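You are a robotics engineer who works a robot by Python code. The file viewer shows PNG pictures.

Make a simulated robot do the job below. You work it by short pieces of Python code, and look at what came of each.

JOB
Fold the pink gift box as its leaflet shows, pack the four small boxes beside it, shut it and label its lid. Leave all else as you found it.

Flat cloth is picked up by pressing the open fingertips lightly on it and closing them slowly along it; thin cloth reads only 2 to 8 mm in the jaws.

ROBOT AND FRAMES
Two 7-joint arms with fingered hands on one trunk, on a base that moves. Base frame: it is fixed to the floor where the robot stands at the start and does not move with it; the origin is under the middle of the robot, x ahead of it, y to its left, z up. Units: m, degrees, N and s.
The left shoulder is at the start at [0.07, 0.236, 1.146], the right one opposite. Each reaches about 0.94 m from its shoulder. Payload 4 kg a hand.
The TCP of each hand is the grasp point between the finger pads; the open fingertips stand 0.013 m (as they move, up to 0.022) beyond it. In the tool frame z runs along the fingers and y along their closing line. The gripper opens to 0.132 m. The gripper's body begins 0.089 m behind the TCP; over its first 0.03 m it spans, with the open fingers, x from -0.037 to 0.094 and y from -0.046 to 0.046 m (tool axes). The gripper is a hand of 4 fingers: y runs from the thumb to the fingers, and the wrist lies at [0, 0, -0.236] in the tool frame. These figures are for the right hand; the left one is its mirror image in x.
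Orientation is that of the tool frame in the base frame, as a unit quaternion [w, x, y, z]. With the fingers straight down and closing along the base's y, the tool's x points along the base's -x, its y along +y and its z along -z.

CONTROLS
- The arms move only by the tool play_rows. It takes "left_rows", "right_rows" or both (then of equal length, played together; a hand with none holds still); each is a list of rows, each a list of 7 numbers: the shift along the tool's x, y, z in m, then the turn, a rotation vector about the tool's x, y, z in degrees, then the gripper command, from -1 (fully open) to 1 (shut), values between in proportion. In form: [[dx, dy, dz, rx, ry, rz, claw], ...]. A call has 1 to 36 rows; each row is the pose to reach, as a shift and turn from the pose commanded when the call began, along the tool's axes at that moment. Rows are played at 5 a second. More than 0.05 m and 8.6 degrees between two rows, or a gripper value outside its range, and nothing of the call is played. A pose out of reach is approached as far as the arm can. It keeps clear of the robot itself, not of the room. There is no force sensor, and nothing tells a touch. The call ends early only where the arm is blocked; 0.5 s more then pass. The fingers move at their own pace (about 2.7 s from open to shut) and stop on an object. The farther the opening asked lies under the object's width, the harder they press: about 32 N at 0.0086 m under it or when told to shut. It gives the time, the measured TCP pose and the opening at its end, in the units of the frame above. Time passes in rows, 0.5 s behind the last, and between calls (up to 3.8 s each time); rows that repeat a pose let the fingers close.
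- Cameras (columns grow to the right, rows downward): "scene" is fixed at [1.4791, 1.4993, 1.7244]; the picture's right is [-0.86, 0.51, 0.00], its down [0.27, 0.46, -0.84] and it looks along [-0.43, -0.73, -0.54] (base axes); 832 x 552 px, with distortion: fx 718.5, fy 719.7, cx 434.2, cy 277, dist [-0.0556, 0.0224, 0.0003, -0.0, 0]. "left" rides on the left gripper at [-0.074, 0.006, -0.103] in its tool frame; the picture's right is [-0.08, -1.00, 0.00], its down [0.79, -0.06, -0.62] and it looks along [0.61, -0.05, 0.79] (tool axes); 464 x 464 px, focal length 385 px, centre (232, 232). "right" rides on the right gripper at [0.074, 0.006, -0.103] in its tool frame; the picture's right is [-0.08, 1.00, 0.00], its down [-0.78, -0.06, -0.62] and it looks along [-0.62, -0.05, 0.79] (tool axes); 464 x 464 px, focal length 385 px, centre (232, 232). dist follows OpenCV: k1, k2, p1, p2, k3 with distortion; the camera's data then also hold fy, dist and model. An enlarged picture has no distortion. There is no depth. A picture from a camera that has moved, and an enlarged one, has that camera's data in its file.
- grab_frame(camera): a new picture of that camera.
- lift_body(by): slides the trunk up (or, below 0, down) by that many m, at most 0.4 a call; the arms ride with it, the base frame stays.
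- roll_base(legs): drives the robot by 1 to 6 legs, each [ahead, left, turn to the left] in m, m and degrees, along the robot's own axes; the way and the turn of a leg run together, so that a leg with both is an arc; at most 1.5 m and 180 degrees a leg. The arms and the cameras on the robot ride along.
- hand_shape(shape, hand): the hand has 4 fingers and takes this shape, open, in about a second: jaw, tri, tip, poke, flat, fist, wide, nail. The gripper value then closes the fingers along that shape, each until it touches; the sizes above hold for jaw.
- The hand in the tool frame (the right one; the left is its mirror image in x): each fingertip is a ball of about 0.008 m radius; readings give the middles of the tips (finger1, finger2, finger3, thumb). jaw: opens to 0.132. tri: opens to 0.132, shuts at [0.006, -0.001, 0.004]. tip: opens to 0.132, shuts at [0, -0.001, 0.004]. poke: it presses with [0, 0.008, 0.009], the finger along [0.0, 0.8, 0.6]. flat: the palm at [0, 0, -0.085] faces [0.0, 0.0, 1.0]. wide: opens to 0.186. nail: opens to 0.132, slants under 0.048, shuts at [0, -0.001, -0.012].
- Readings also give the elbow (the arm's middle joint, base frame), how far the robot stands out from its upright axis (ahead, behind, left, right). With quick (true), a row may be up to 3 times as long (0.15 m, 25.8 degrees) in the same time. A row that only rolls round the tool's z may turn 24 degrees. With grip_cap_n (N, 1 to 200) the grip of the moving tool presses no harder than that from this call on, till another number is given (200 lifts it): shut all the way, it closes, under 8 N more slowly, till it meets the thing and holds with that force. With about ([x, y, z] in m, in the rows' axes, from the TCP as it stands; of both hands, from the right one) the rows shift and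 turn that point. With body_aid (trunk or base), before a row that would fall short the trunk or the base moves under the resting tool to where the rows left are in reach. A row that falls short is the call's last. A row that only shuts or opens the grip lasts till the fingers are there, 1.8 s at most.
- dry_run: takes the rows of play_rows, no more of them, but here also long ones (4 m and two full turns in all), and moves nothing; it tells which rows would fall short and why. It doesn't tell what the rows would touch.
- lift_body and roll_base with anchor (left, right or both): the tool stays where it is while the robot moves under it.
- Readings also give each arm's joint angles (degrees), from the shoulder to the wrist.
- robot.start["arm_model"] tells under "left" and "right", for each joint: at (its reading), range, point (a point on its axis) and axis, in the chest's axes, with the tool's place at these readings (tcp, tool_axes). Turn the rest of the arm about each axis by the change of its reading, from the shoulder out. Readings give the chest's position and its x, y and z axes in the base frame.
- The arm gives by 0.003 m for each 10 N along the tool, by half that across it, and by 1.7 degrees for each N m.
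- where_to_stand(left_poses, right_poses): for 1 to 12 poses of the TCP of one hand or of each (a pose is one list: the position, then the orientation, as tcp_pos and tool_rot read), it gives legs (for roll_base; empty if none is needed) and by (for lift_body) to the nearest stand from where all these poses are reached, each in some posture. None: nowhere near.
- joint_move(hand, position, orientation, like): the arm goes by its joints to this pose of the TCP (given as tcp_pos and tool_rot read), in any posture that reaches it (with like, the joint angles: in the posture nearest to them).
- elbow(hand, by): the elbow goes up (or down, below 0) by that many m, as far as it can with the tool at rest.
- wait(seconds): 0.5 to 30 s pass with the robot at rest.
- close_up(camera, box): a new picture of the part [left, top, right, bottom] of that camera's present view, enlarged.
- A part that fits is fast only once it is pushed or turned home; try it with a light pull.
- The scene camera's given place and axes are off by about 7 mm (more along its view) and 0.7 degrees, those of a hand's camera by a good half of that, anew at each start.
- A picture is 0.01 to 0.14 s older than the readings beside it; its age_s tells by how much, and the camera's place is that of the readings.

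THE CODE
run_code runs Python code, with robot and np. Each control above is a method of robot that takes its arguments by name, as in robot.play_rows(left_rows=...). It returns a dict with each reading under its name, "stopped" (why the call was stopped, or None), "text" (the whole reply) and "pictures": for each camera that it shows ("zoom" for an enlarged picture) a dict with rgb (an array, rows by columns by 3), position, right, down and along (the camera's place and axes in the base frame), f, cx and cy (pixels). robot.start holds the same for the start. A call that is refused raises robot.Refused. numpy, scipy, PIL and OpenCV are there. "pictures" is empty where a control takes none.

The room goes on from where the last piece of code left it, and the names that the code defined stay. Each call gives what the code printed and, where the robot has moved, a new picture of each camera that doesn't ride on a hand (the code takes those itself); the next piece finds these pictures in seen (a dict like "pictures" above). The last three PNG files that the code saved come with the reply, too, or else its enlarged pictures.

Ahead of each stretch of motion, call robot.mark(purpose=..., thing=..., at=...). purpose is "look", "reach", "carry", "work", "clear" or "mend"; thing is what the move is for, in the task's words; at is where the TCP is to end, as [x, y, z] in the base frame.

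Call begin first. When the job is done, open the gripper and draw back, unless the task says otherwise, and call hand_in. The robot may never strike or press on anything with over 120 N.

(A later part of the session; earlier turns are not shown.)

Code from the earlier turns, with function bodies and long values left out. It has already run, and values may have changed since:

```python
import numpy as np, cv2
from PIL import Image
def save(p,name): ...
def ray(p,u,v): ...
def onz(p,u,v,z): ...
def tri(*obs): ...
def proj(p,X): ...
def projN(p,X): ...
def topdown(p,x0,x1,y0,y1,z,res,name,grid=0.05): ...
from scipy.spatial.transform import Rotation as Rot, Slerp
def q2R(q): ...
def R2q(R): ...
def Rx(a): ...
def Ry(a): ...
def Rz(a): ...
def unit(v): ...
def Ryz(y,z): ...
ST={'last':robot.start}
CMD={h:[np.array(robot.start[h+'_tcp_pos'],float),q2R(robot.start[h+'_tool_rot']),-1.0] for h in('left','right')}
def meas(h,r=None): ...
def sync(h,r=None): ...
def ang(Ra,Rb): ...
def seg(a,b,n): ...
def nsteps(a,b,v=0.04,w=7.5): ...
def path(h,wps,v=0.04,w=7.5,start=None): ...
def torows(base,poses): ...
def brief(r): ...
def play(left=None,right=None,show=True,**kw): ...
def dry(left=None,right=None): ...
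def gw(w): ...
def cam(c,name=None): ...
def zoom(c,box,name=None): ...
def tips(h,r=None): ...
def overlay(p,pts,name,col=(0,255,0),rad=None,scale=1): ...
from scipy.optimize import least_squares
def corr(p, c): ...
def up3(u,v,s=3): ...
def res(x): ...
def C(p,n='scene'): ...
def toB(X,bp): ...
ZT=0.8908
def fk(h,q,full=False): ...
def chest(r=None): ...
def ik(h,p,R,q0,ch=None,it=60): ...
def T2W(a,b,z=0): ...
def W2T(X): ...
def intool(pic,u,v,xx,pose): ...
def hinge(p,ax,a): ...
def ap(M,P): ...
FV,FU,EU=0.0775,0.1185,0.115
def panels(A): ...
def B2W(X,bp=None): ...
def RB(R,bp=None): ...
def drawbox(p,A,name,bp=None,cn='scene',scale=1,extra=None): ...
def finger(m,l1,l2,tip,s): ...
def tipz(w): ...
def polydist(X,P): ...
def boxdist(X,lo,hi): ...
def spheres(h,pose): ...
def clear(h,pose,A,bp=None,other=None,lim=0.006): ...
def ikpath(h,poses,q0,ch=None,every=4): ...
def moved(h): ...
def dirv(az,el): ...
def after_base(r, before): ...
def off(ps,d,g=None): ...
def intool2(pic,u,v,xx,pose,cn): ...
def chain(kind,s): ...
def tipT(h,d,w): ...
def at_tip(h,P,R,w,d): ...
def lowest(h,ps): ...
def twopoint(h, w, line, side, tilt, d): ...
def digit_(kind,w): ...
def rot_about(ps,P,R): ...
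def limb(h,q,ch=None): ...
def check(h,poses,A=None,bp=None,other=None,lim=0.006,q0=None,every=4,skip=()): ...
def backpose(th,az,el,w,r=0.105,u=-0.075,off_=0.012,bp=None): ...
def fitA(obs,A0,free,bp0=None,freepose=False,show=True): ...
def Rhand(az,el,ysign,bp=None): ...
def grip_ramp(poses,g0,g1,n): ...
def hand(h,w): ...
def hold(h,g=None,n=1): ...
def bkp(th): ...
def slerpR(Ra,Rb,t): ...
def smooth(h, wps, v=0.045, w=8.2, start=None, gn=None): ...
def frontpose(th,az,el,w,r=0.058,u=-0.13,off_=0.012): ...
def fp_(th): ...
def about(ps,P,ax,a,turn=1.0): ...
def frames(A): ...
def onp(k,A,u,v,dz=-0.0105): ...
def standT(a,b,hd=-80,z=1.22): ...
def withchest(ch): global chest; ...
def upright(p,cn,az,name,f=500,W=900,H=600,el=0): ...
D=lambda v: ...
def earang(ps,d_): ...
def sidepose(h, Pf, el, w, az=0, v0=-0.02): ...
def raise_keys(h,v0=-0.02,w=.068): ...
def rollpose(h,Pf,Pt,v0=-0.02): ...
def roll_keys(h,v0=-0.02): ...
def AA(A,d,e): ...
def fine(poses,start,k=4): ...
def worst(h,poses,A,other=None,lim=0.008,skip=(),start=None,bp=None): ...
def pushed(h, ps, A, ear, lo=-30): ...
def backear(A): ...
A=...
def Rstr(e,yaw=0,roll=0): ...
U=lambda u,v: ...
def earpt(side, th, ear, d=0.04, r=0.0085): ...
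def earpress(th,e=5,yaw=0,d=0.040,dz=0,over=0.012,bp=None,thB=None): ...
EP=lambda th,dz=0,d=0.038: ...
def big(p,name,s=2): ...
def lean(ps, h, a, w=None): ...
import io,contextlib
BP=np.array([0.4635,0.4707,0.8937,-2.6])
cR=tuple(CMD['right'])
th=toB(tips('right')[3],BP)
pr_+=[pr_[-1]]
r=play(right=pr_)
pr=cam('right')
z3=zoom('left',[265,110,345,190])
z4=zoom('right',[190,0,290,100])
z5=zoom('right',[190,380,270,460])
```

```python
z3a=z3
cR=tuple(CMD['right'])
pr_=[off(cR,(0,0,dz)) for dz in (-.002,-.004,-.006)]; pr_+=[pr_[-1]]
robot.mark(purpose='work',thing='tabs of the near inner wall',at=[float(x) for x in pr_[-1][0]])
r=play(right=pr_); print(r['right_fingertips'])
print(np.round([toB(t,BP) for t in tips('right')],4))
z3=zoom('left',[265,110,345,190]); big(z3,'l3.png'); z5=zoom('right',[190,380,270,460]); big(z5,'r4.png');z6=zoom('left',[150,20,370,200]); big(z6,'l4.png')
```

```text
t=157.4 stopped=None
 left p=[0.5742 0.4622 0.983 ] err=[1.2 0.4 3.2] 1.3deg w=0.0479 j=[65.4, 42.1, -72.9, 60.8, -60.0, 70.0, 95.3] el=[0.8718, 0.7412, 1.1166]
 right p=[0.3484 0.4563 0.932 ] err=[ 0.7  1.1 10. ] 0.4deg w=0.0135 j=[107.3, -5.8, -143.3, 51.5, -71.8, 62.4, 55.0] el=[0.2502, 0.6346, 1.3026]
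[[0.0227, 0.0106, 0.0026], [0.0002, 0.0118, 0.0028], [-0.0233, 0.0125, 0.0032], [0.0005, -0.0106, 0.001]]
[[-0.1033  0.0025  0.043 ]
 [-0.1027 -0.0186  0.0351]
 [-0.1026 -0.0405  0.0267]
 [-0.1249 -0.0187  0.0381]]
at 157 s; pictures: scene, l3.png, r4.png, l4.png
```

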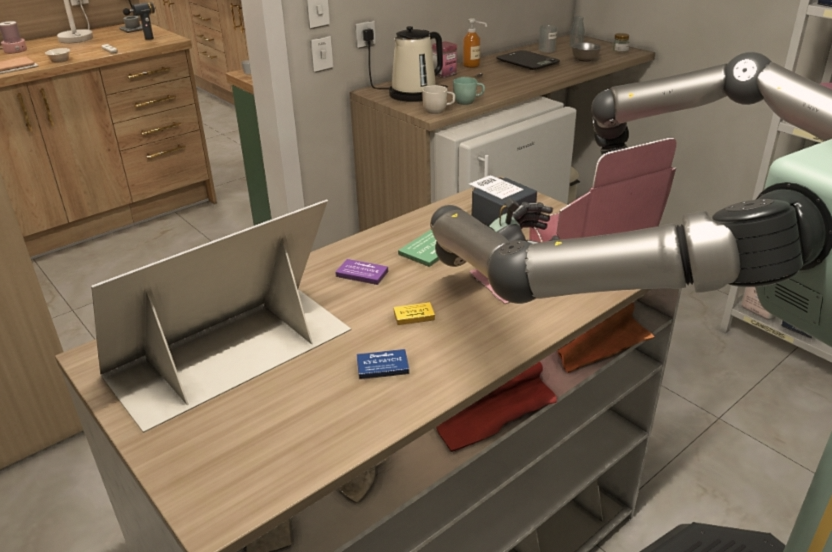

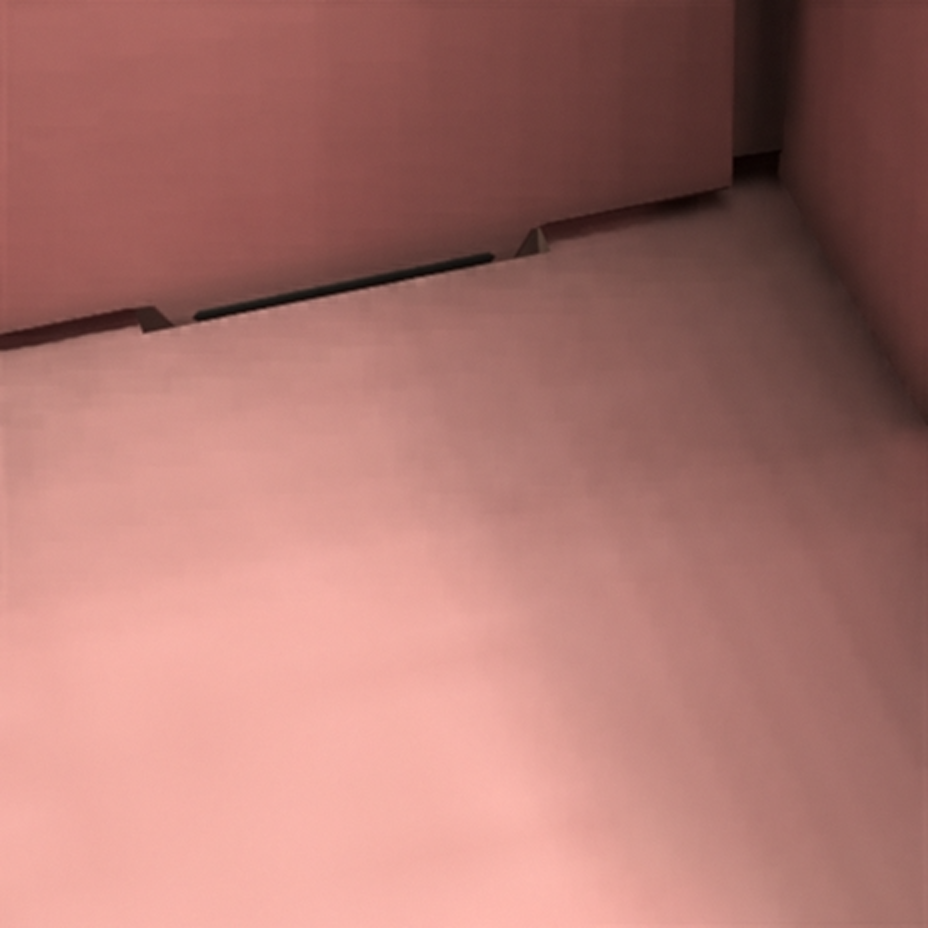

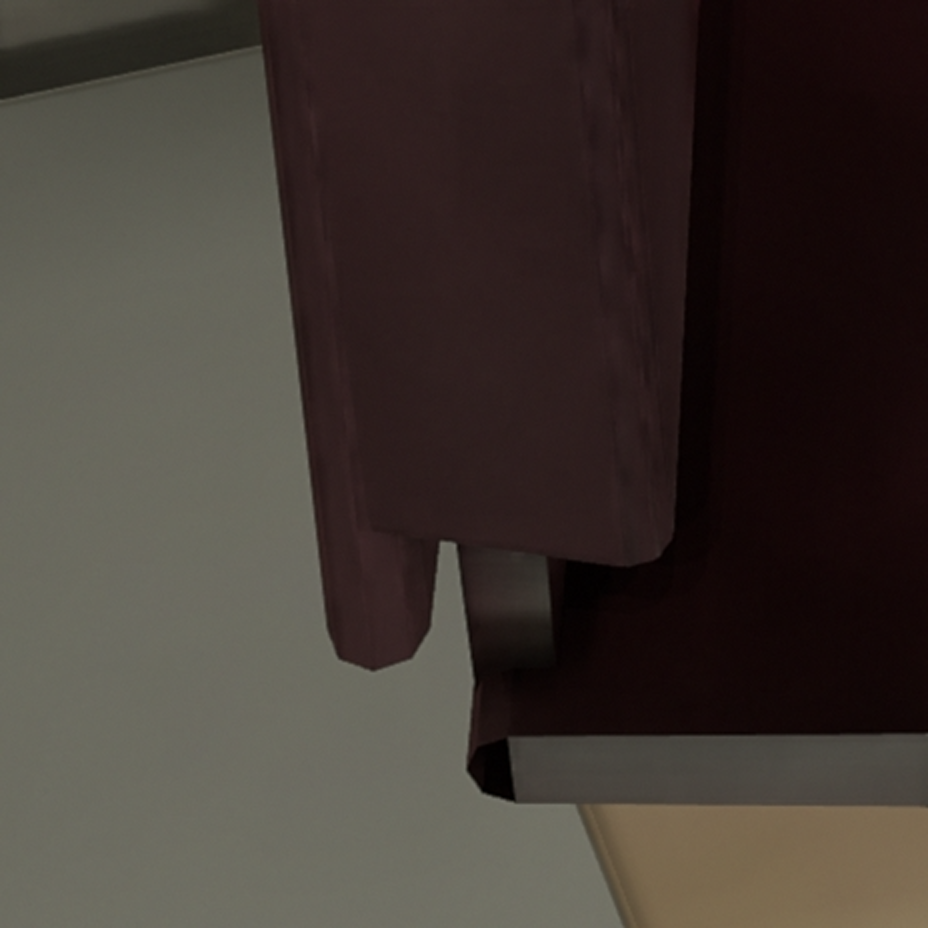

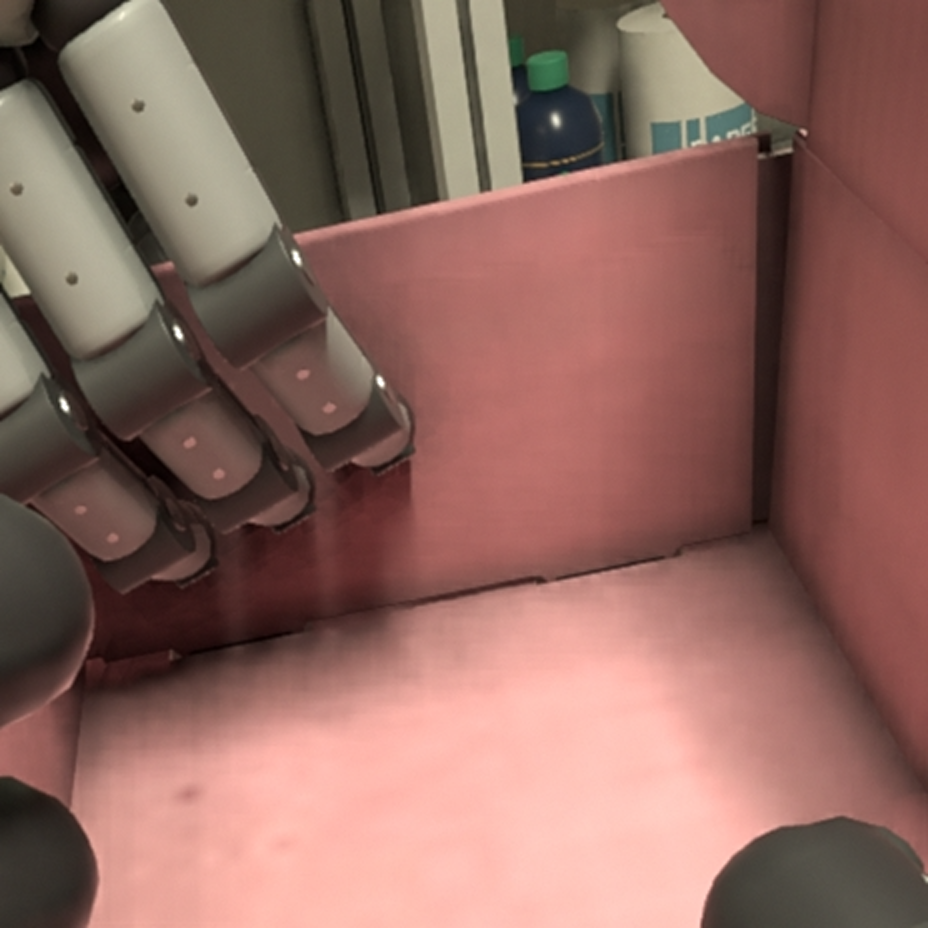

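```python
sc=cam('scene'); S_=C(sc,'scene')
for n,(u,v) in dict(b1=(103,375),b2=(143,430),b3=(350,328),b4=(302,290)).items(): print(n,np.round(onz(S_,u,v,ZT),3))
zst=zoom('scene',[70,180,400,450],'st.png')
A.update(F=88,B=88,Om=90,Sm=84,Im=96,Fm=90,Bm=90,Fp=76,Bp=86,L=-2)
for w in (0.06,0.066,0.072,0.08):
    ps_=(B2W((0.068,0.0,0.043)),Rstr(20),gw(w)); print(w,pushed('left',ps_,A,'Fp'),pushed('left',ps_,A,'Bp'),[c for c in clear('left',ps_,A,lim=0.01) if '/Fp' not in c and '/Bp' not in c])
pl=cam('left'); drawbox(pl,A,'l.png',bp=BP+np.array([.0065,.0043,0,-.1]),cn='left',scale=2,extra=tips('left'))
```

```text
b1 [1.492 0.344 0.891]
b2 [1.459 0.525 0.891]
b3 [1.048 0.445 0.891]
b4 [1.077 0.269 0.891]
0.06 (154, 'f1', np.float64(0.053), np.float64(0.068)) (150, 'thtip', np.float64(0.064), np.float64(0.04)) []
0.066 (156, 'f1', np.float64(0.051), np.float64(0.068)) (152, 'thtip', np.float64(0.062), np.float64(0.04)) []
0.072 (158, 'f1', np.float64(0.05), np.float64(0.068)) (156, 'thtip', np.float64(0.06), np.float64(0.04)) []
0.08 (160, 'f1', np.float64(0.048), np.float64(0.069)) (158, 'thtip', np.float64(0.058), np.float64(0.041)) []
at 157 s; pictures: st.png, l.png
```

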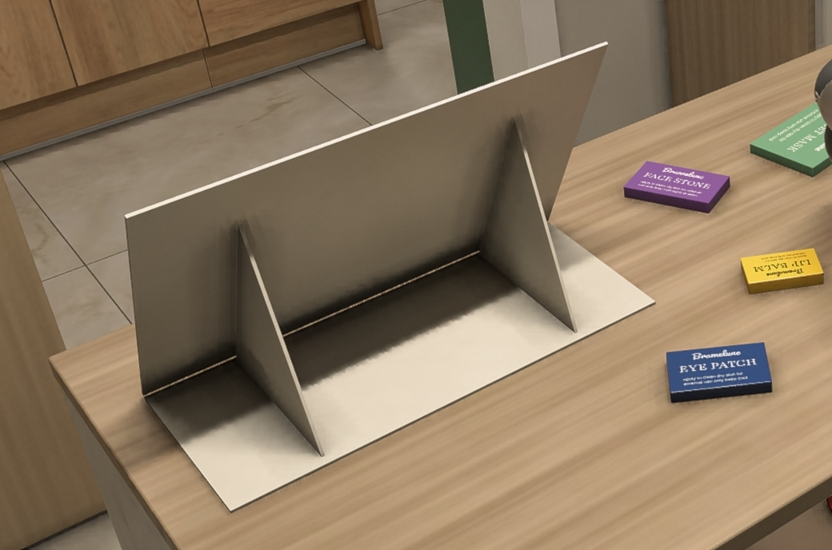

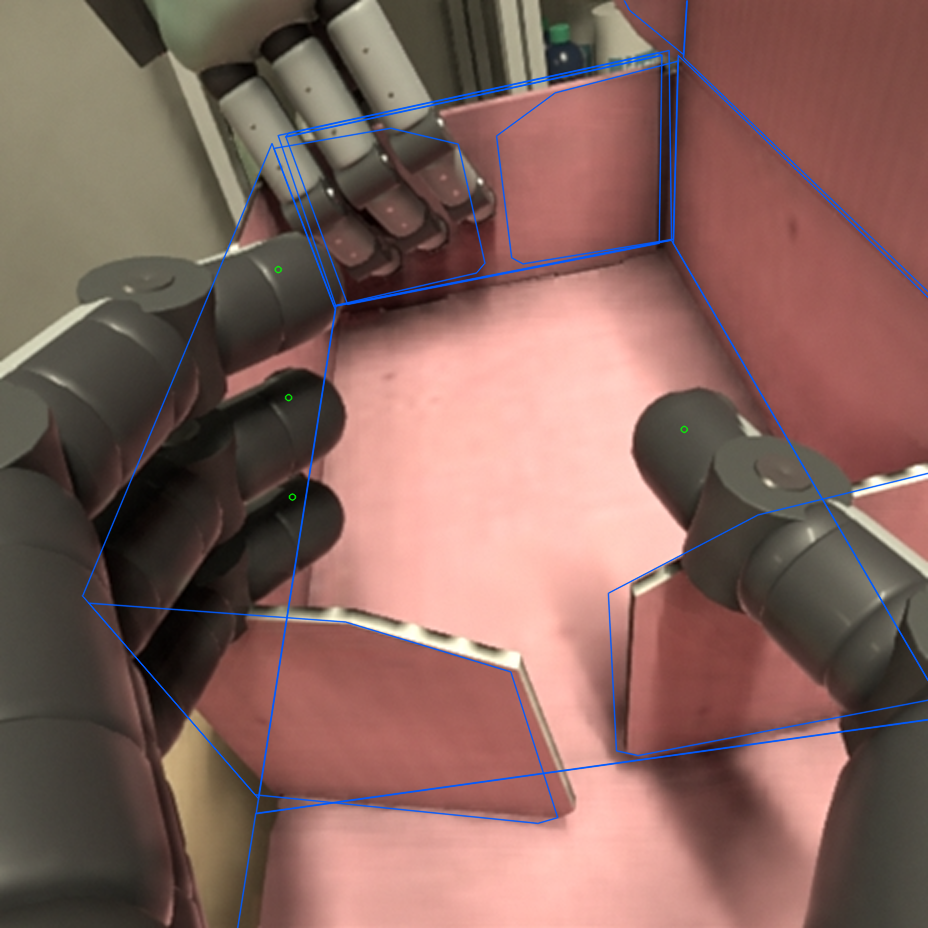

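```python
BP=np.array([0.4640,0.4720,0.8937,-2.0])
b3,b4,b1,b2=[onz(S_,u,v,ZT) for u,v in((350,328),(302,290),(103,375),(143,430))]
def onplane(p,u,v,P0,n):
    o=p['position']; d=onz(p,u,v,0)-o; return o+d*((P0-o)@n)/(d@n)
nT=unit(b1-b4); t4=onplane(S_,327,200,b4,nT); t1=t4+(b1-b4); print(np.round(t4,3))
STAND=[np.array([b4,b1,t1,t4]),np.array([b4,b1,b2,b3]),np.array([b4+nT*.07,b3+nT*.07,b4+nT*.07+(t4-b4)*.8])]
def standclear(h,poses,q0=None):
    q=np.array(ST['last'][h+'_joint angles'] if q0 is None else q0,float); m=9; low=9
    for ps_ in poses:
        q,e,_=ik(h,ps_[0],ps_[1],q); X,r=limb(h,q); Y,s,_=spheres(h,ps_); X=np.r_[X,Y]; r=np.r_[r,s]
        m=min(m,min((polydist(X,P)-r).min() for P in STAND)); low=min(low,(X[:,2]-r).min()-ZT)
    return round(m,3),round(low,3)
cL=tuple(CMD['left']); R20=Rstr(20)
w1=(cL[0]+[0,0,0.010]+D((0.012,0,0)),cL[1],gw(.05))
w2=(B2W((0.158,0.001,0.088)),slerpR(cL[1],R20,.55),gw(.05))
w3=(B2W((0.155,0.001,0.047)),R20,gw(.05))
w4=(B2W((0.105,0.001,0.042)),R20,gw(.06))
w5=(B2W((0.068,0.001,0.041)),R20,gw(.076))
a_=smooth('left',[w1,w2,w3,w4,w5],v=0.02,w=6)
b_=smooth('left',[(B2W((0.11,0.001,0.045)),R20,gw(.06)),(B2W((0.185,0.0,0.06)),Rstr(20),gw(.04))],v=0.025,start=a_[-1])
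pl_=a_+[a_[-1]]+b_
pr_=[off(tuple(CMD['right']),(0,0,dz)) for dz in (.002,.004,.006)]
print(len(a_),len(pl_),worst('left',pl_,A,lim=0.008,skip=('/Fp','/Bp')),worst('left',a_[2:7],A,lim=0.006,start=a_[2]),standclear('left',pl_))
dry(left=pl_)
```

```text
[1.054 0.402 1.151]
10 16 {} {'f1tip/Fp': (-7.0, 3.2), 'f2tip/Fp': (-8.0, 3.8), 'f1/Fp': (-4.0, 4.0), 'f3tip/Fp': (-5.0, 4.0), 'thtip/Bp': (-4.0, 4.0), 'f2/Fp': (4.0, 4.0)} (np.float64(0.137), np.float64(0.013))
every row is in reach
left fingertips at the last pose, as now bent (base frame): [[0.636, 0.434, 0.973], [0.644, 0.433, 0.952], [0.652, 0.432, 0.93], [0.647, 0.499, 0.952]]
at 157 s; pictures: scene
```

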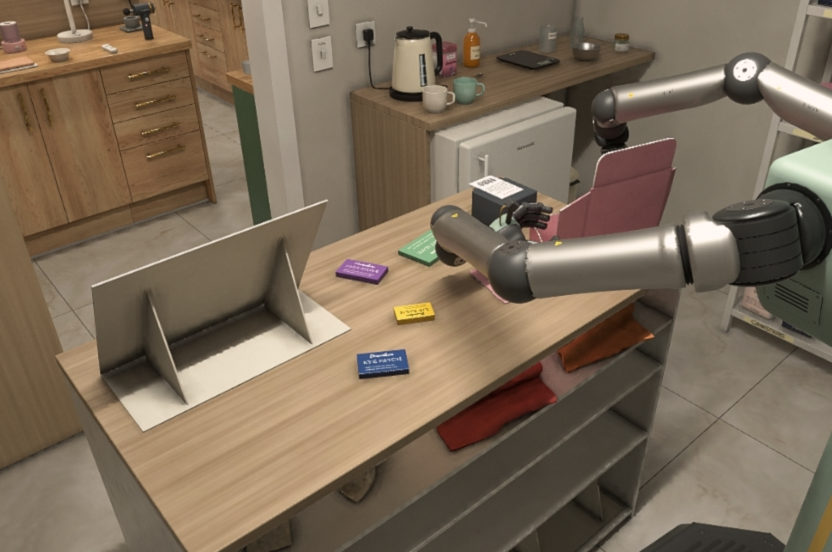

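```python
print([np.round(toB(p[0],BP),3).tolist() for p in a_])
robot.mark(purpose='work',thing='far ears of the pink gift box',at=[float(x) for x in a_[-1][0]])
r=play(left=a_,right=pr_)
print(np.round([toB(t,BP) for t in tips('left')],4))
pl=cam('left'); zs=zoom('scene',[460,120,740,306])
drawbox(pl,dict(A,Fp=158,Bp=157),'l.png',bp=BP+np.array([.0045,.003,0,0]),cn='left',scale=2,extra=tips('left')); drawbox(zs,dict(A,Fp=158,Bp=157),'s.png')
```

```text
[[0.124, -0.006, 0.096], [0.143, -0.003, 0.094], [0.158, 0.001, 0.089], [0.157, 0.001, 0.073], [0.156, 0.001, 0.054], [0.145, 0.001, 0.044], [0.126, 0.001, 0.043], [0.106, 0.001, 0.042], [0.087, 0.001, 0.041], [0.068, 0.001, 0.041]]
t=160.6 stopped=None
 left p=[0.5346 0.4709 0.9332] err=[ 2.6  0.3 -1.5] 0.3deg w=0.0770 j=[59.4, 43.6, -63.7, 75.2, -59.6, 42.9, 117.9] el=[0.8836, 0.7596, 1.1019]
 right p=[0.3488 0.456  0.9324] err=[1.1 0.8 4.4] 0.3deg w=0.0130 j=[107.5, -5.5, -142.7, 52.1, -71.9, 61.8, 55.2] el=[0.2473, 0.6351, 1.3074]
[[ 0.0579 -0.0438  0.0592]
 [ 0.0663 -0.0443  0.0379]
 [ 0.0743 -0.045   0.0167]
 [ 0.0671  0.0512  0.0383]]
at 161 s; pictures: scene, l.png, s.png
```

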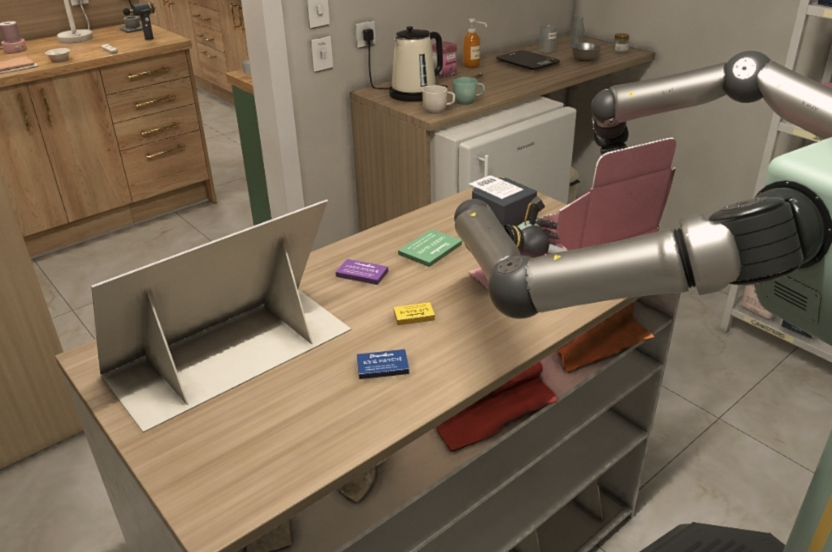

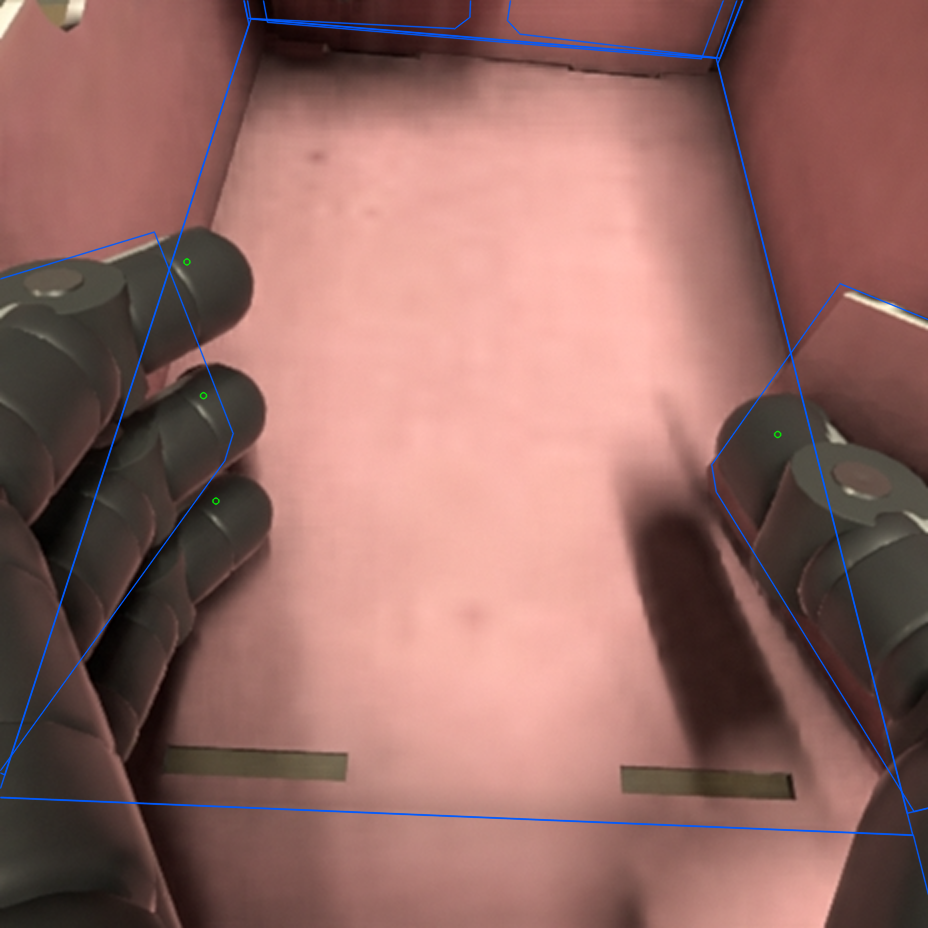

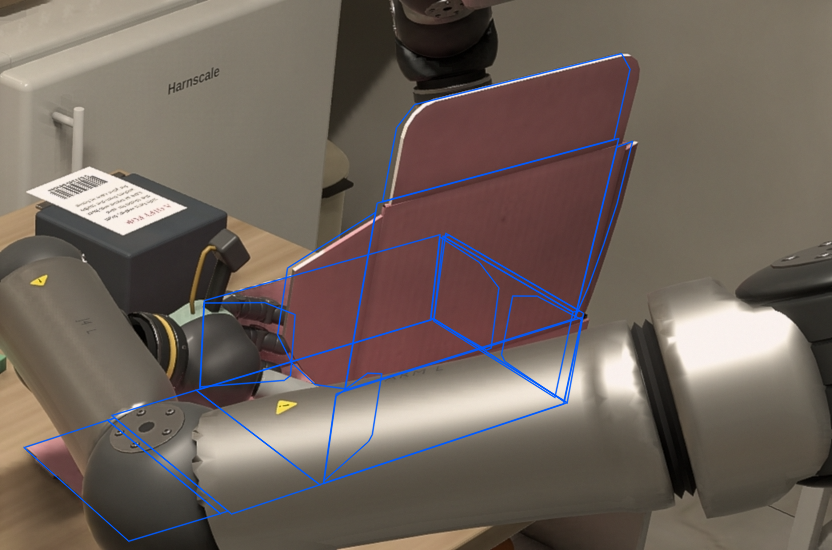

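```python
PIV=np.array([-0.120,0,-0.003]); cR0=tuple(CMD['right'])
def tiltP(P,al):
    return PIV+Rot.from_rotvec([0,-np.radians(al),0]).apply(np.array(P,float)-PIV)
def tiltR(al): return about(cR0,PIV,(0,1,0),-al)
def flapP(ph,al,r=0.134):
    P=tiltP((FU+r*np.cos(np.radians(ph)),0,-0.0015+r*np.sin(np.radians(ph))),al); return (P[0],P[2])
V0L=-0.019
print('flap edge at 20:',np.round(tiltP((0.2826,0,-0.003),20),3),[np.round(flapP(p,20),3) for p in(-16,-12,-5,0)])
pre=sidepose('left',(0.290,0.078),-8,0.02,-14,V0L)
cL=tuple(CMD['left'])
o1=(B2W((0.115,0.001,0.047)),R20,gw(.055)); o2=(B2W((0.175,0.0,0.062)),slerpR(R20,pre[1],.2),gw(.04)); o3=(B2W((0.25,-0.01,0.07)),slerpR(R20,pre[1],.7),gw(.025))
pl_=smooth('left',[o1,o2,o3,pre],v=0.03,w=8)
A.update(Fp=90,Bp=90)
print(len(pl_),worst('left',pl_,A,lim=0.012,skip=('/Fp','/Bp')),standclear('left',pl_))
q=check('left',pl_,A,lim=-1,every=3)
check('right',[tiltR(a) for a in (5,10,15,20)],A,lim=-1,every=1)
with contextlib.redirect_stdout(io.StringIO()): K=roll_keys('left',V0L)
Aup=dict(A,Op=90)
for ln in (10,20):
    qq=q
    for ps_,a in K:
        p2=lean(ps_,'left',ln); qq,er,_=ik('left',p2[0],p2[1],qq)
        print('  ',ln,a['S']+a['I'],np.round(qq).astype(int),round(er,3),[c for c in clear('left',p2,dict(Aup,Sp=a['S'],Ip=a['I']),other=cR0,lim=0.015) if 'tip/Ip' not in c and 'thtip' not in c])
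```

```text
flap edge at 20: [0.258 0.    0.135] [array([0.237, 0.089]), array([0.236, 0.099]), array([0.233, 0.115]), array([0.23 , 0.126])]
13 {'f3tip/floor': (10.0, -0.8)} (np.float64(0.075), np.float64(0.016))
l 0 [ 62  45 -66  72 -62  47 114]  []
l 3 [ 66  52 -71  70 -61  54  95]  []
l 6 [ 66  57 -75  70 -53  59  75]  []
l 9 [ 66  59 -79  66 -44  66  56]  []
l 12 [ 67  57 -87  56 -32  78  39]  []
r 0 [ 107    0 -138   55  -70   59   55]  []
r 1 [ 106    5 -133   58  -68   56   55]  []
r 2 [ 106   10 -130   61  -66   54   54]  []
r 3 [ 105   15 -127   63  -64   53   54]  []
   10 20 [  84   40 -105   58  -36   81   39] 0.0 []
   10 44 [  94   38 -113   65  -41   70   41] 0.0 []
   10 70 [ 103   34 -119   70  -48   59   45] 0.0 []
   10 95 [ 108   27 -123   72  -54   52   48] 0.0 []
   10 118 [ 110   20 -127   71  -59   47   50] 0.0 []
   10 140 [ 111   14 -130   70  -62   45   52] 0.0 ['th/Op 14']
   10 158 [ 111   11 -133   69  -64   44   52] 0.0 ['th/Op 15']
   20 20 [  87   28 -119   43  -29   99   40] 0.0 ['f3/Ip 12']
   20 44 [  97   27 -127   52  -34   88   43] 0.0 ['f3/Ip 13']
   20 70 [ 105   22 -134   58  -39   79   46] 0.0 ['f3/Ip 14']
   20 95 [ 109   15 -140   60  -44   73   49] 0.0 ['f3/Ip 14']
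   20 118 [ 109    7 -141   55  -59   69   43] 0.0 ['th/Op 15', 'f3/Ip 15']
   20 140 [ 107    0 -144   48  -71   67   36] 0.0 ['th/Op 14']
   20 158 [ 103   -4 -144   41  -82   64   27] 0.002 ['f3/F 12', 'th/Op 15']
at 161 s; pictures: none, as the robot has not moved
```

```python
pre=sidepose('left',(0.300,0.080),-8,0.02,-14,V0L)
pl_=smooth('left',[o1,o2,o3,pre],v=0.03,w=8); print(standclear('left',pl_))
pr_=[cR0]*(len(pl_)-1)+[tiltR(a) for a in (1.5,4,7.5,11,14.5,17.5,20)]
robot.mark(purpose='reach',thing='far side wall of the pink gift box',at=[float(x) for x in pl_[-1][0]])
r=play(left=pl_,right=pr_)
pl=cam('left'); zs=zoom('scene',[430,120,710,306]); pr=cam('right')
def drawtilt(p,A,name,al,cn='scene',scale=1,extra=None,bp=None):
    p=C(p,cn); im=np.asarray(p['rgb']).astype('uint8').copy()
    if scale!=1: im=cv2.resize(im,None,fx=scale,fy=scale,interpolation=cv2.INTER_CUBIC)
    def px(X): return tuple(int(np.clip(c,-3e4,3e4)*16) for c in (proj(p,X)+.5)*scale-.5)
    for n,P in panels(A).items():
        P=B2W([tiltP(x,al) for x in P],bp)
        for a,b in zip(P,np.roll(P,1,0)):
            if min((a-p['position'])@p['along'],(b-p['position'])@p['along'])>0.02: cv2.line(im,px(a),px(b),(0,90,255),1,cv2.LINE_AA,4)
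    for X in (extra if extra is not None else []): cv2.circle(im,px(X),48,(0,255,0),1,cv2.LINE_AA,4)
    Image.fromarray(im).save(name)
drawtilt(pl,A,'l.png',20,'left',2,tips('left')); drawtilt(zs,A,'s.png',20,extra=tips('left')); big(pr,'r.png')
```

```text
(np.float64(0.072), np.float64(0.016))
t=165.9 stopped=None
 left p=[0.7701 0.443  0.9563] err=[-0.3 -1.1 -0.3] 0.3deg w=0.0207 j=[68.3, 57.6, -87.1, 54.8, -35.0, 79.1, 35.8] el=[0.9392, 0.7989, 1.1496]
 right p=[0.338  0.454  0.9311] err=[ 3.3 -1.7  3.8] 0.4deg w=0.0124 j=[105.4, 15.8, -125.7, 64.8, -64.0, 52.4, 54.2] el=[0.1264, 0.6289, 1.2999]
at 166 s; pictures: scene, l.png, s.png, r.png
```

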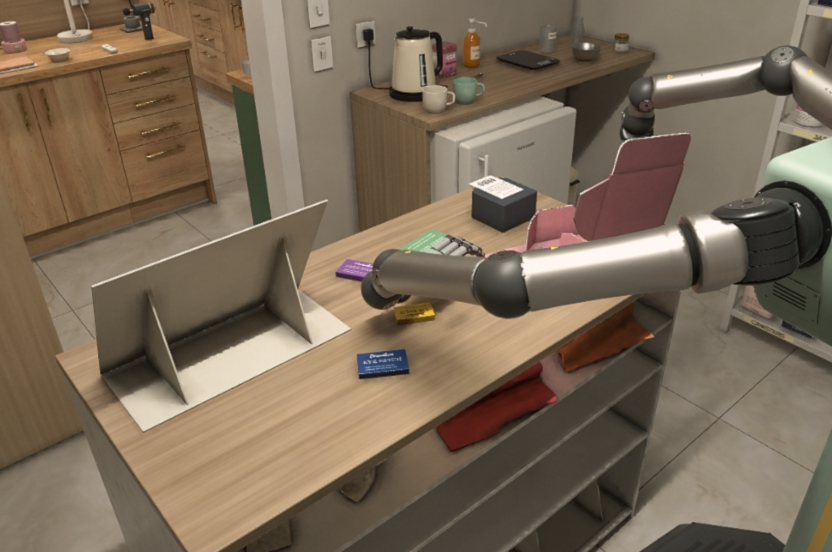

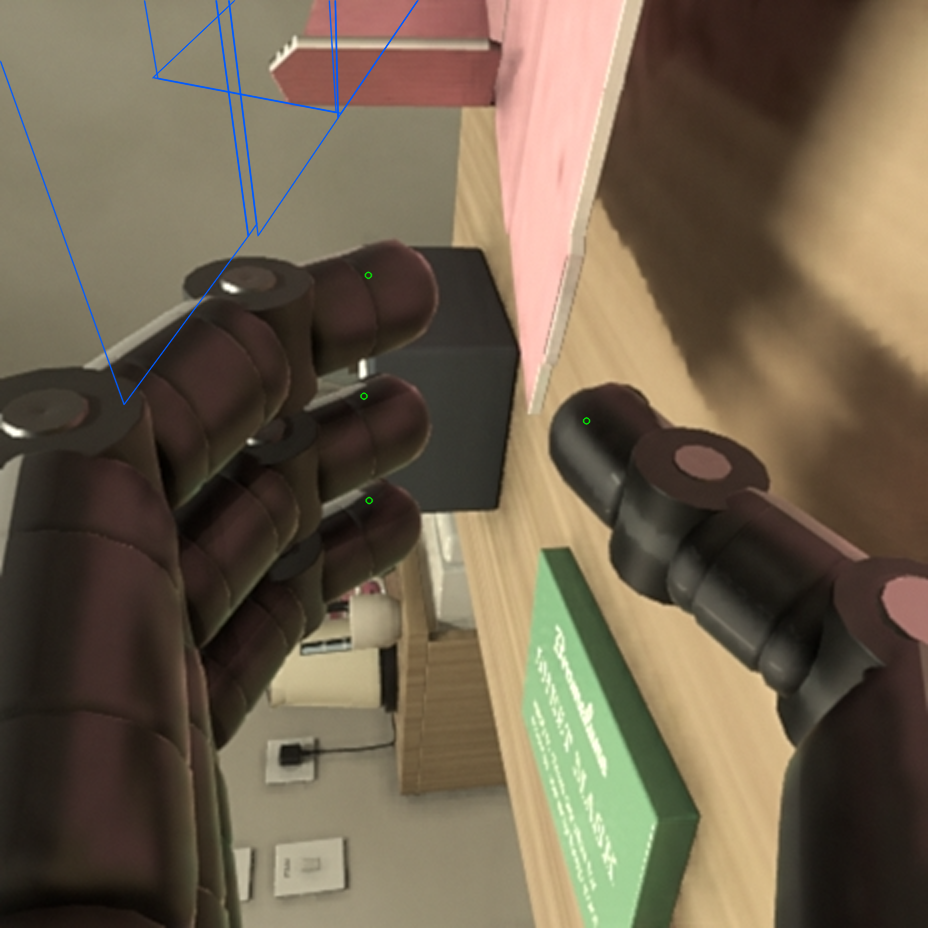

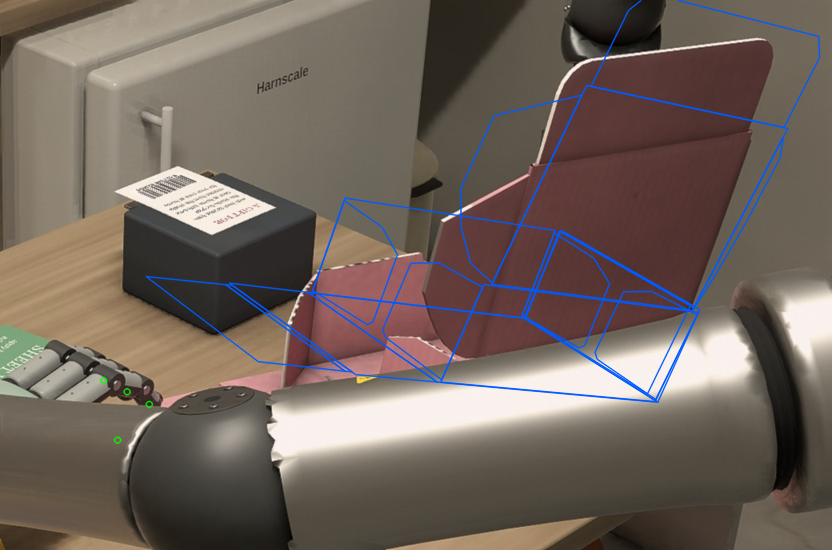

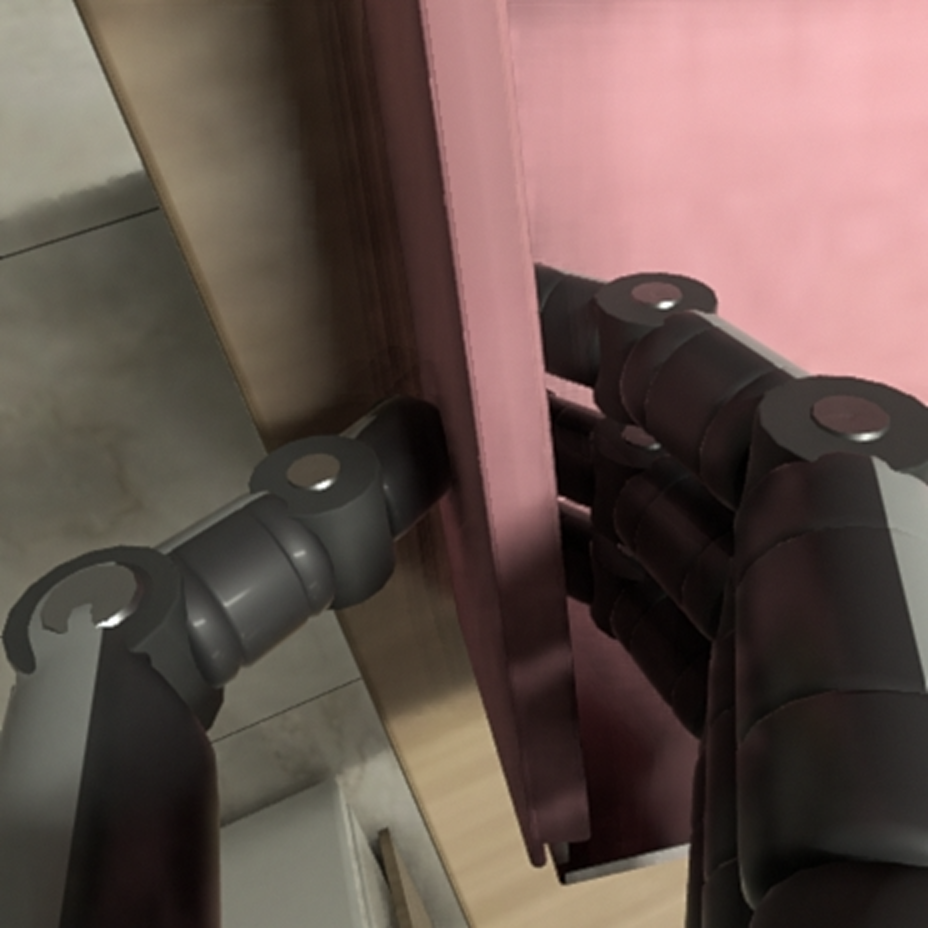

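```python
def poseX(x):
    # x: du,dv,dz,tilt,roll,yaw about the near edge
    R=Rot.from_euler('zyx',[x[5],-x[3],x[4]],degrees=True)
    return lambda P:B2W(PIV+R.apply(np.array(P,float)-PIV)+x[:3])
obs=[('scene',zs,'L',2,529,168),('scene',zs,'L',3,752,133),('scene',zs,'Wp',4,443,220),('scene',zs,'F',2,316,270),('scene',zs,'B',3,697,311),
('left',pl,'Ip',1,*U(534,413)),('left',pl,'Op',1,*U(509,232)),('left',pl,'Fp',0,*U(495,105)),('left',pl,'Fp',5,*U(290,103))]
def f(x):
    T=poseX(x[:6]); Pn=panels(dict(A,Op=x[6],Sp=x[6]*.3,Ip=x[6]*.3,L=x[7]))
    return np.r_[np.concatenate([(proj(C(p,cn),T(Pn[k][i]))-[u,v])/p['f']*np.linalg.norm(p['position']-T(Pn[k][i]))*1000 for cn,p,k,i,u,v in obs]),x[:3]*300,x[7]*.3]
s=least_squares(f,[0,0,0,10,0,0,-3,-2],x_scale=[.001]*3+[1]*5); print(np.round(s.x,4),np.round(s.fun,1))
T=poseX(s.x[:6]); Pn=panels(dict(A,Op=s.x[6],Sp=s.x[6]*.3,Ip=s.x[6]*.3)); print([np.round(toB(T(p),BP),3) for p in Pn['Ip']])
print(np.round([toB(t,BP) for t in tips('left')],4)); print(np.round([toB(t,BP) for t in tips('right')],4))
```

```text
[-0.0081  0.0015 -0.0022  6.5222  1.2557  1.9837 -1.0164 -5.983 ] [ 0.9 -1.5  1.8 -0.4 -3.1  0.8  1.3  1.8 -4.9  0.3  0.4 -1.3 -0.8 -0.1 -3.   0.5  1.8 -2.3 -2.4  0.4 -0.7 -1.8]
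[array([ 0.195, -0.061,  0.032]), array([ 0.27 , -0.056,  0.038]), array([0.265, 0.085, 0.041]), array([0.19 , 0.085, 0.035])]
[[ 0.2939  0.0017  0.0794]
 [ 0.2991 -0.0194  0.0802]
 [ 0.3046 -0.0422  0.0793]
 [ 0.3067 -0.0183  0.0433]]
[[-0.1139  0.      0.0453]
 [-0.1118 -0.0216  0.0378]
 [-0.1097 -0.0426  0.0295]
 [-0.1323 -0.0226  0.035 ]]
at 166 s; pictures: none, as the robot has not moved
```

```python
cR1=tuple(CMD['right']); PIV2=PIV+[-0.006,0,0]
pr_=[off(about(cR1,PIV2,(0,1,0),-a),(0,0,dz)) for a,dz in ((2,-.002),(5,-.003),(8.5,-.003),(12,-.003),(15,-.003))]
check('right',pr_,{},lim=-1,every=2); print([clear('right',p,{},lim=0.02)[-2:] for p in pr_[-1:]])
robot.mark(purpose='work',thing='pink gift box, tipped to free its far side wall',at=[float(x) for x in pr_[-1][0]])
r=play(right=pr_)
pl=cam('left'); zs=zoom('scene',[430,120,710,306]); pr=cam('right')
big(pl,'l.png'); save(zs,'s.png'); big(pr,'r.png'); print(np.round([toB(t,BP) for t in tips('right')],4))
```

```text
r 0 [ 104   17 -126   65  -63   53   53]  []
r 2 [ 102   22 -123   66  -59   53   51]  []
r 4 [ 100   26 -121   67  -56   54   50]  []
[['th/table 20', 'thtip/table 14']]
t=167.3 stopped=None
 left p=[0.7707 0.4442 0.9562] err=[ 0.3  0.1 -0.4] 0.3deg w=0.0207 j=[68.2, 57.6, -87.0, 54.8, -35.0, 79.1, 35.8] el=[0.9375, 0.8026, 1.1487]
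 right p=[0.3267 0.4539 0.9274] err=[ 1.4 -2.1  5.1] 0.3deg w=0.0124 j=[100.7, 26.5, -119.8, 67.8, -57.0, 54.1, 49.6] el=[0.0654, 0.6398, 1.2727]
[[-0.1277 -0.0005  0.0443]
 [-0.1237 -0.0221  0.0376]
 [-0.1194 -0.043   0.0301]
 [-0.1426 -0.0225  0.0286]]
at 167 s; pictures: scene, l.png, s.png, r.png
```

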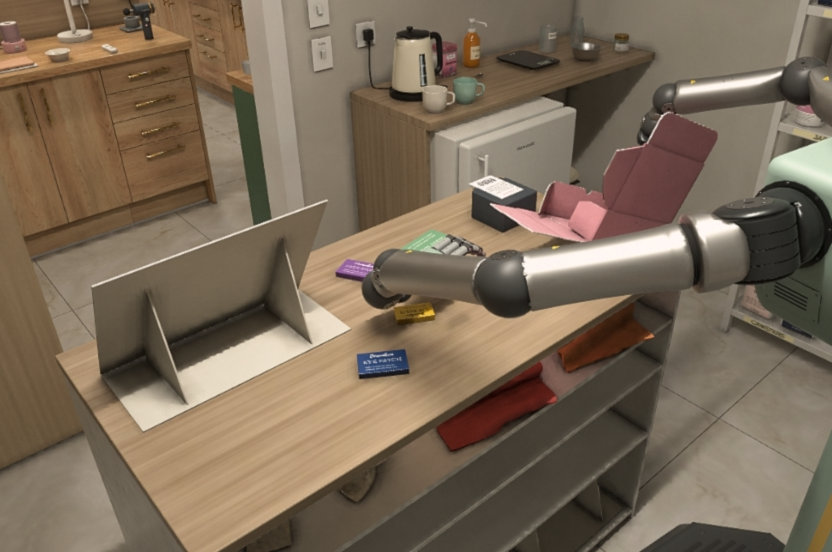

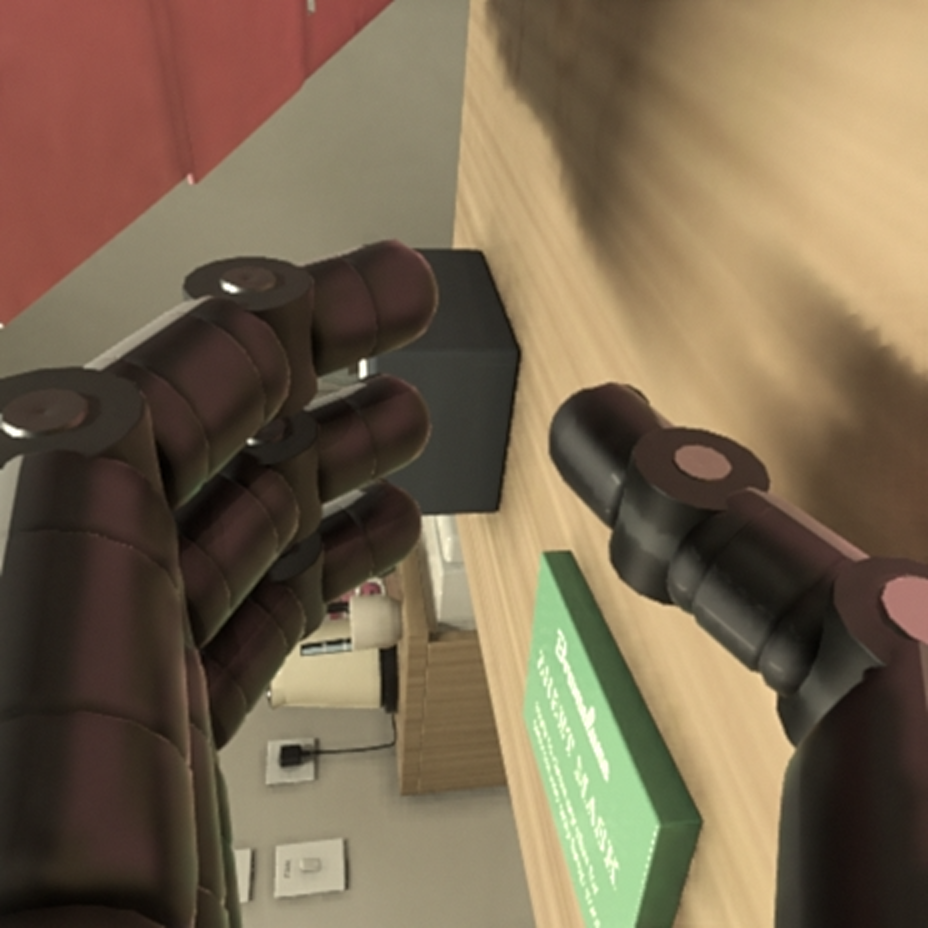

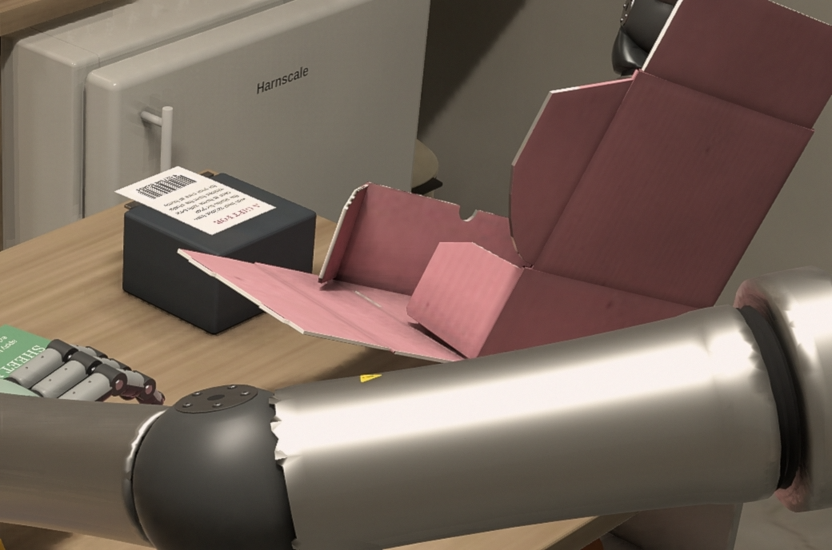

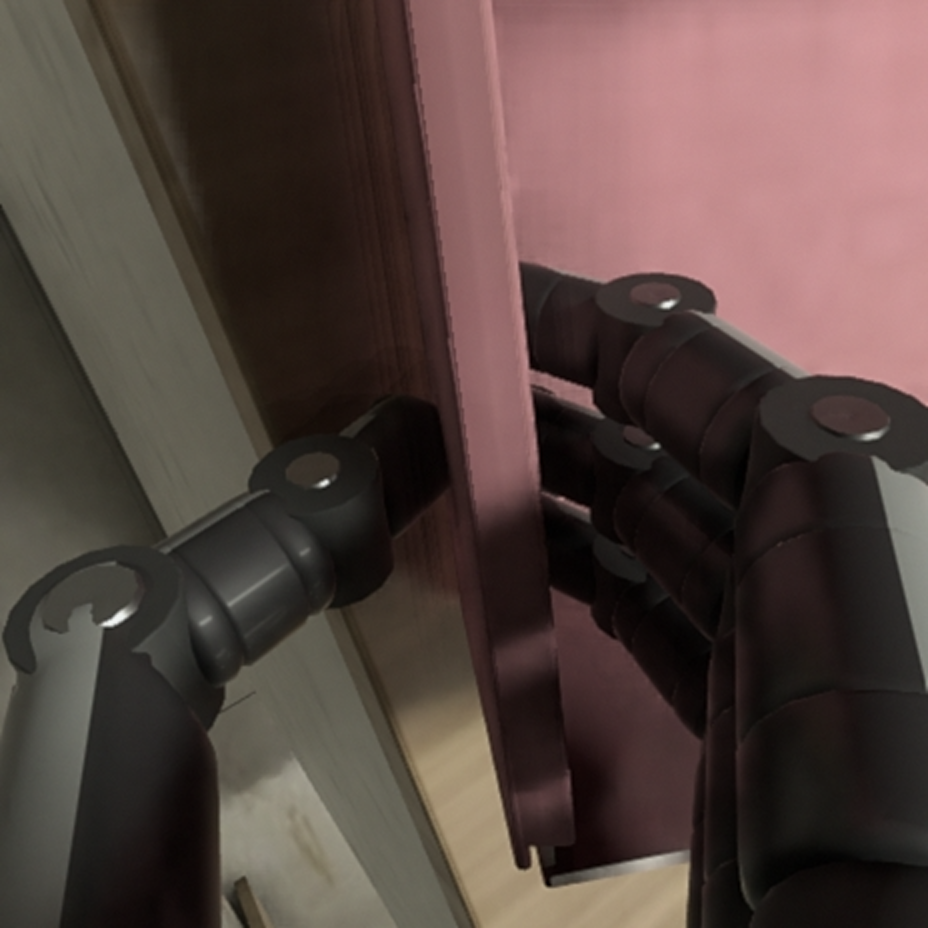

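```python
obs=[('scene',zs,'L',2,638,70),('scene',zs,'L',3,813,131),('scene',zs,'Wp',4,552,92),('scene',zs,'F',2,368,185),('scene',zs,'B',2,527,267),
('scene',zs,'Ip',1,178,251),('scene',zs,'Ip',2,301,331),('scene',zs,'Op',2,394,351),('scene',zs,'Bp',3,440,243),('scene',zs,'Bp',2,407,310),('scene',zs,'Bp',4,473,243),('scene',zs,'Fp',2,319,278),('scene',zs,'Fp',3,345,205),
('left',pl,'Op',1,*U(190,180)),('left',pl,'Ip',1,*U(2,326))]
def fitT(obs,A0,free,x0,prior=300):
    def f(x):
        T=poseX(x[:6]); Pn=panels(dict(A0,**dict(zip(free,x[6:]))))
        return np.r_[np.concatenate([(proj(C(p,cn),T(Pn[k][i]))-[u,v])/p['f']*np.linalg.norm(p['position']-T(Pn[k][i]))*1000 for cn,p,k,i,u,v in obs]),x[:3]*prior]
    s=least_squares(f,list(x0)+[A0.get(k,0) for k in free],x_scale=[.001]*3+[1]*(3+len(free))); print(np.round(s.x[:6],4),dict(zip(free,np.round(s.x[6:],1))),np.round(s.fun,1)); return s.x[:6],dict(A0,**dict(zip(free,s.x[6:])))
xT,AT=fitT(obs,A,['Op','Fp','Bp','L','F','B'],[0,0,0,25,0,0])
T=poseX(xT); print([np.round(toB(T(p),BP),3) for p in panels(AT)['Ip']],[np.round(toB(T(p),BP),3) for p in panels(AT)['floor']])
```

```text
[-0.005   0.001  -0.0038 24.8667  1.7847  3.1265] {'Op': np.float64(-1.2), 'Fp': np.float64(36.8), 'Bp': np.float64(86.3), 'L': np.float64(0.1), 'F': np.float64(85.7), 'B': np.float64(85.3)} [-0.1 -0.5  0.1  1.6 -0.8 -0.2 -0.9 -2.2 -2.6 -0.  -1.1  0.2  0.3  0.4 -0.7 -0.6  0.7 -0.4  0.  -1.8 -0.4 -0.1 -0.1 -0.3 -0.5  2.   0.1 -1.7  0.5
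 -3.5 -1.5  0.3 -1.1]
[array([ 0.171, -0.059,  0.13 ]), array([ 0.24 , -0.053,  0.16 ]), array([0.233, 0.088, 0.161]), array([0.163, 0.088, 0.131])] [array([-0.121, -0.076, -0.004]), array([ 0.094, -0.067,  0.096]), array([0.086, 0.088, 0.097]), array([-0.129,  0.078, -0.003])]
at 167 s; pictures: none, as the robot has not moved
```

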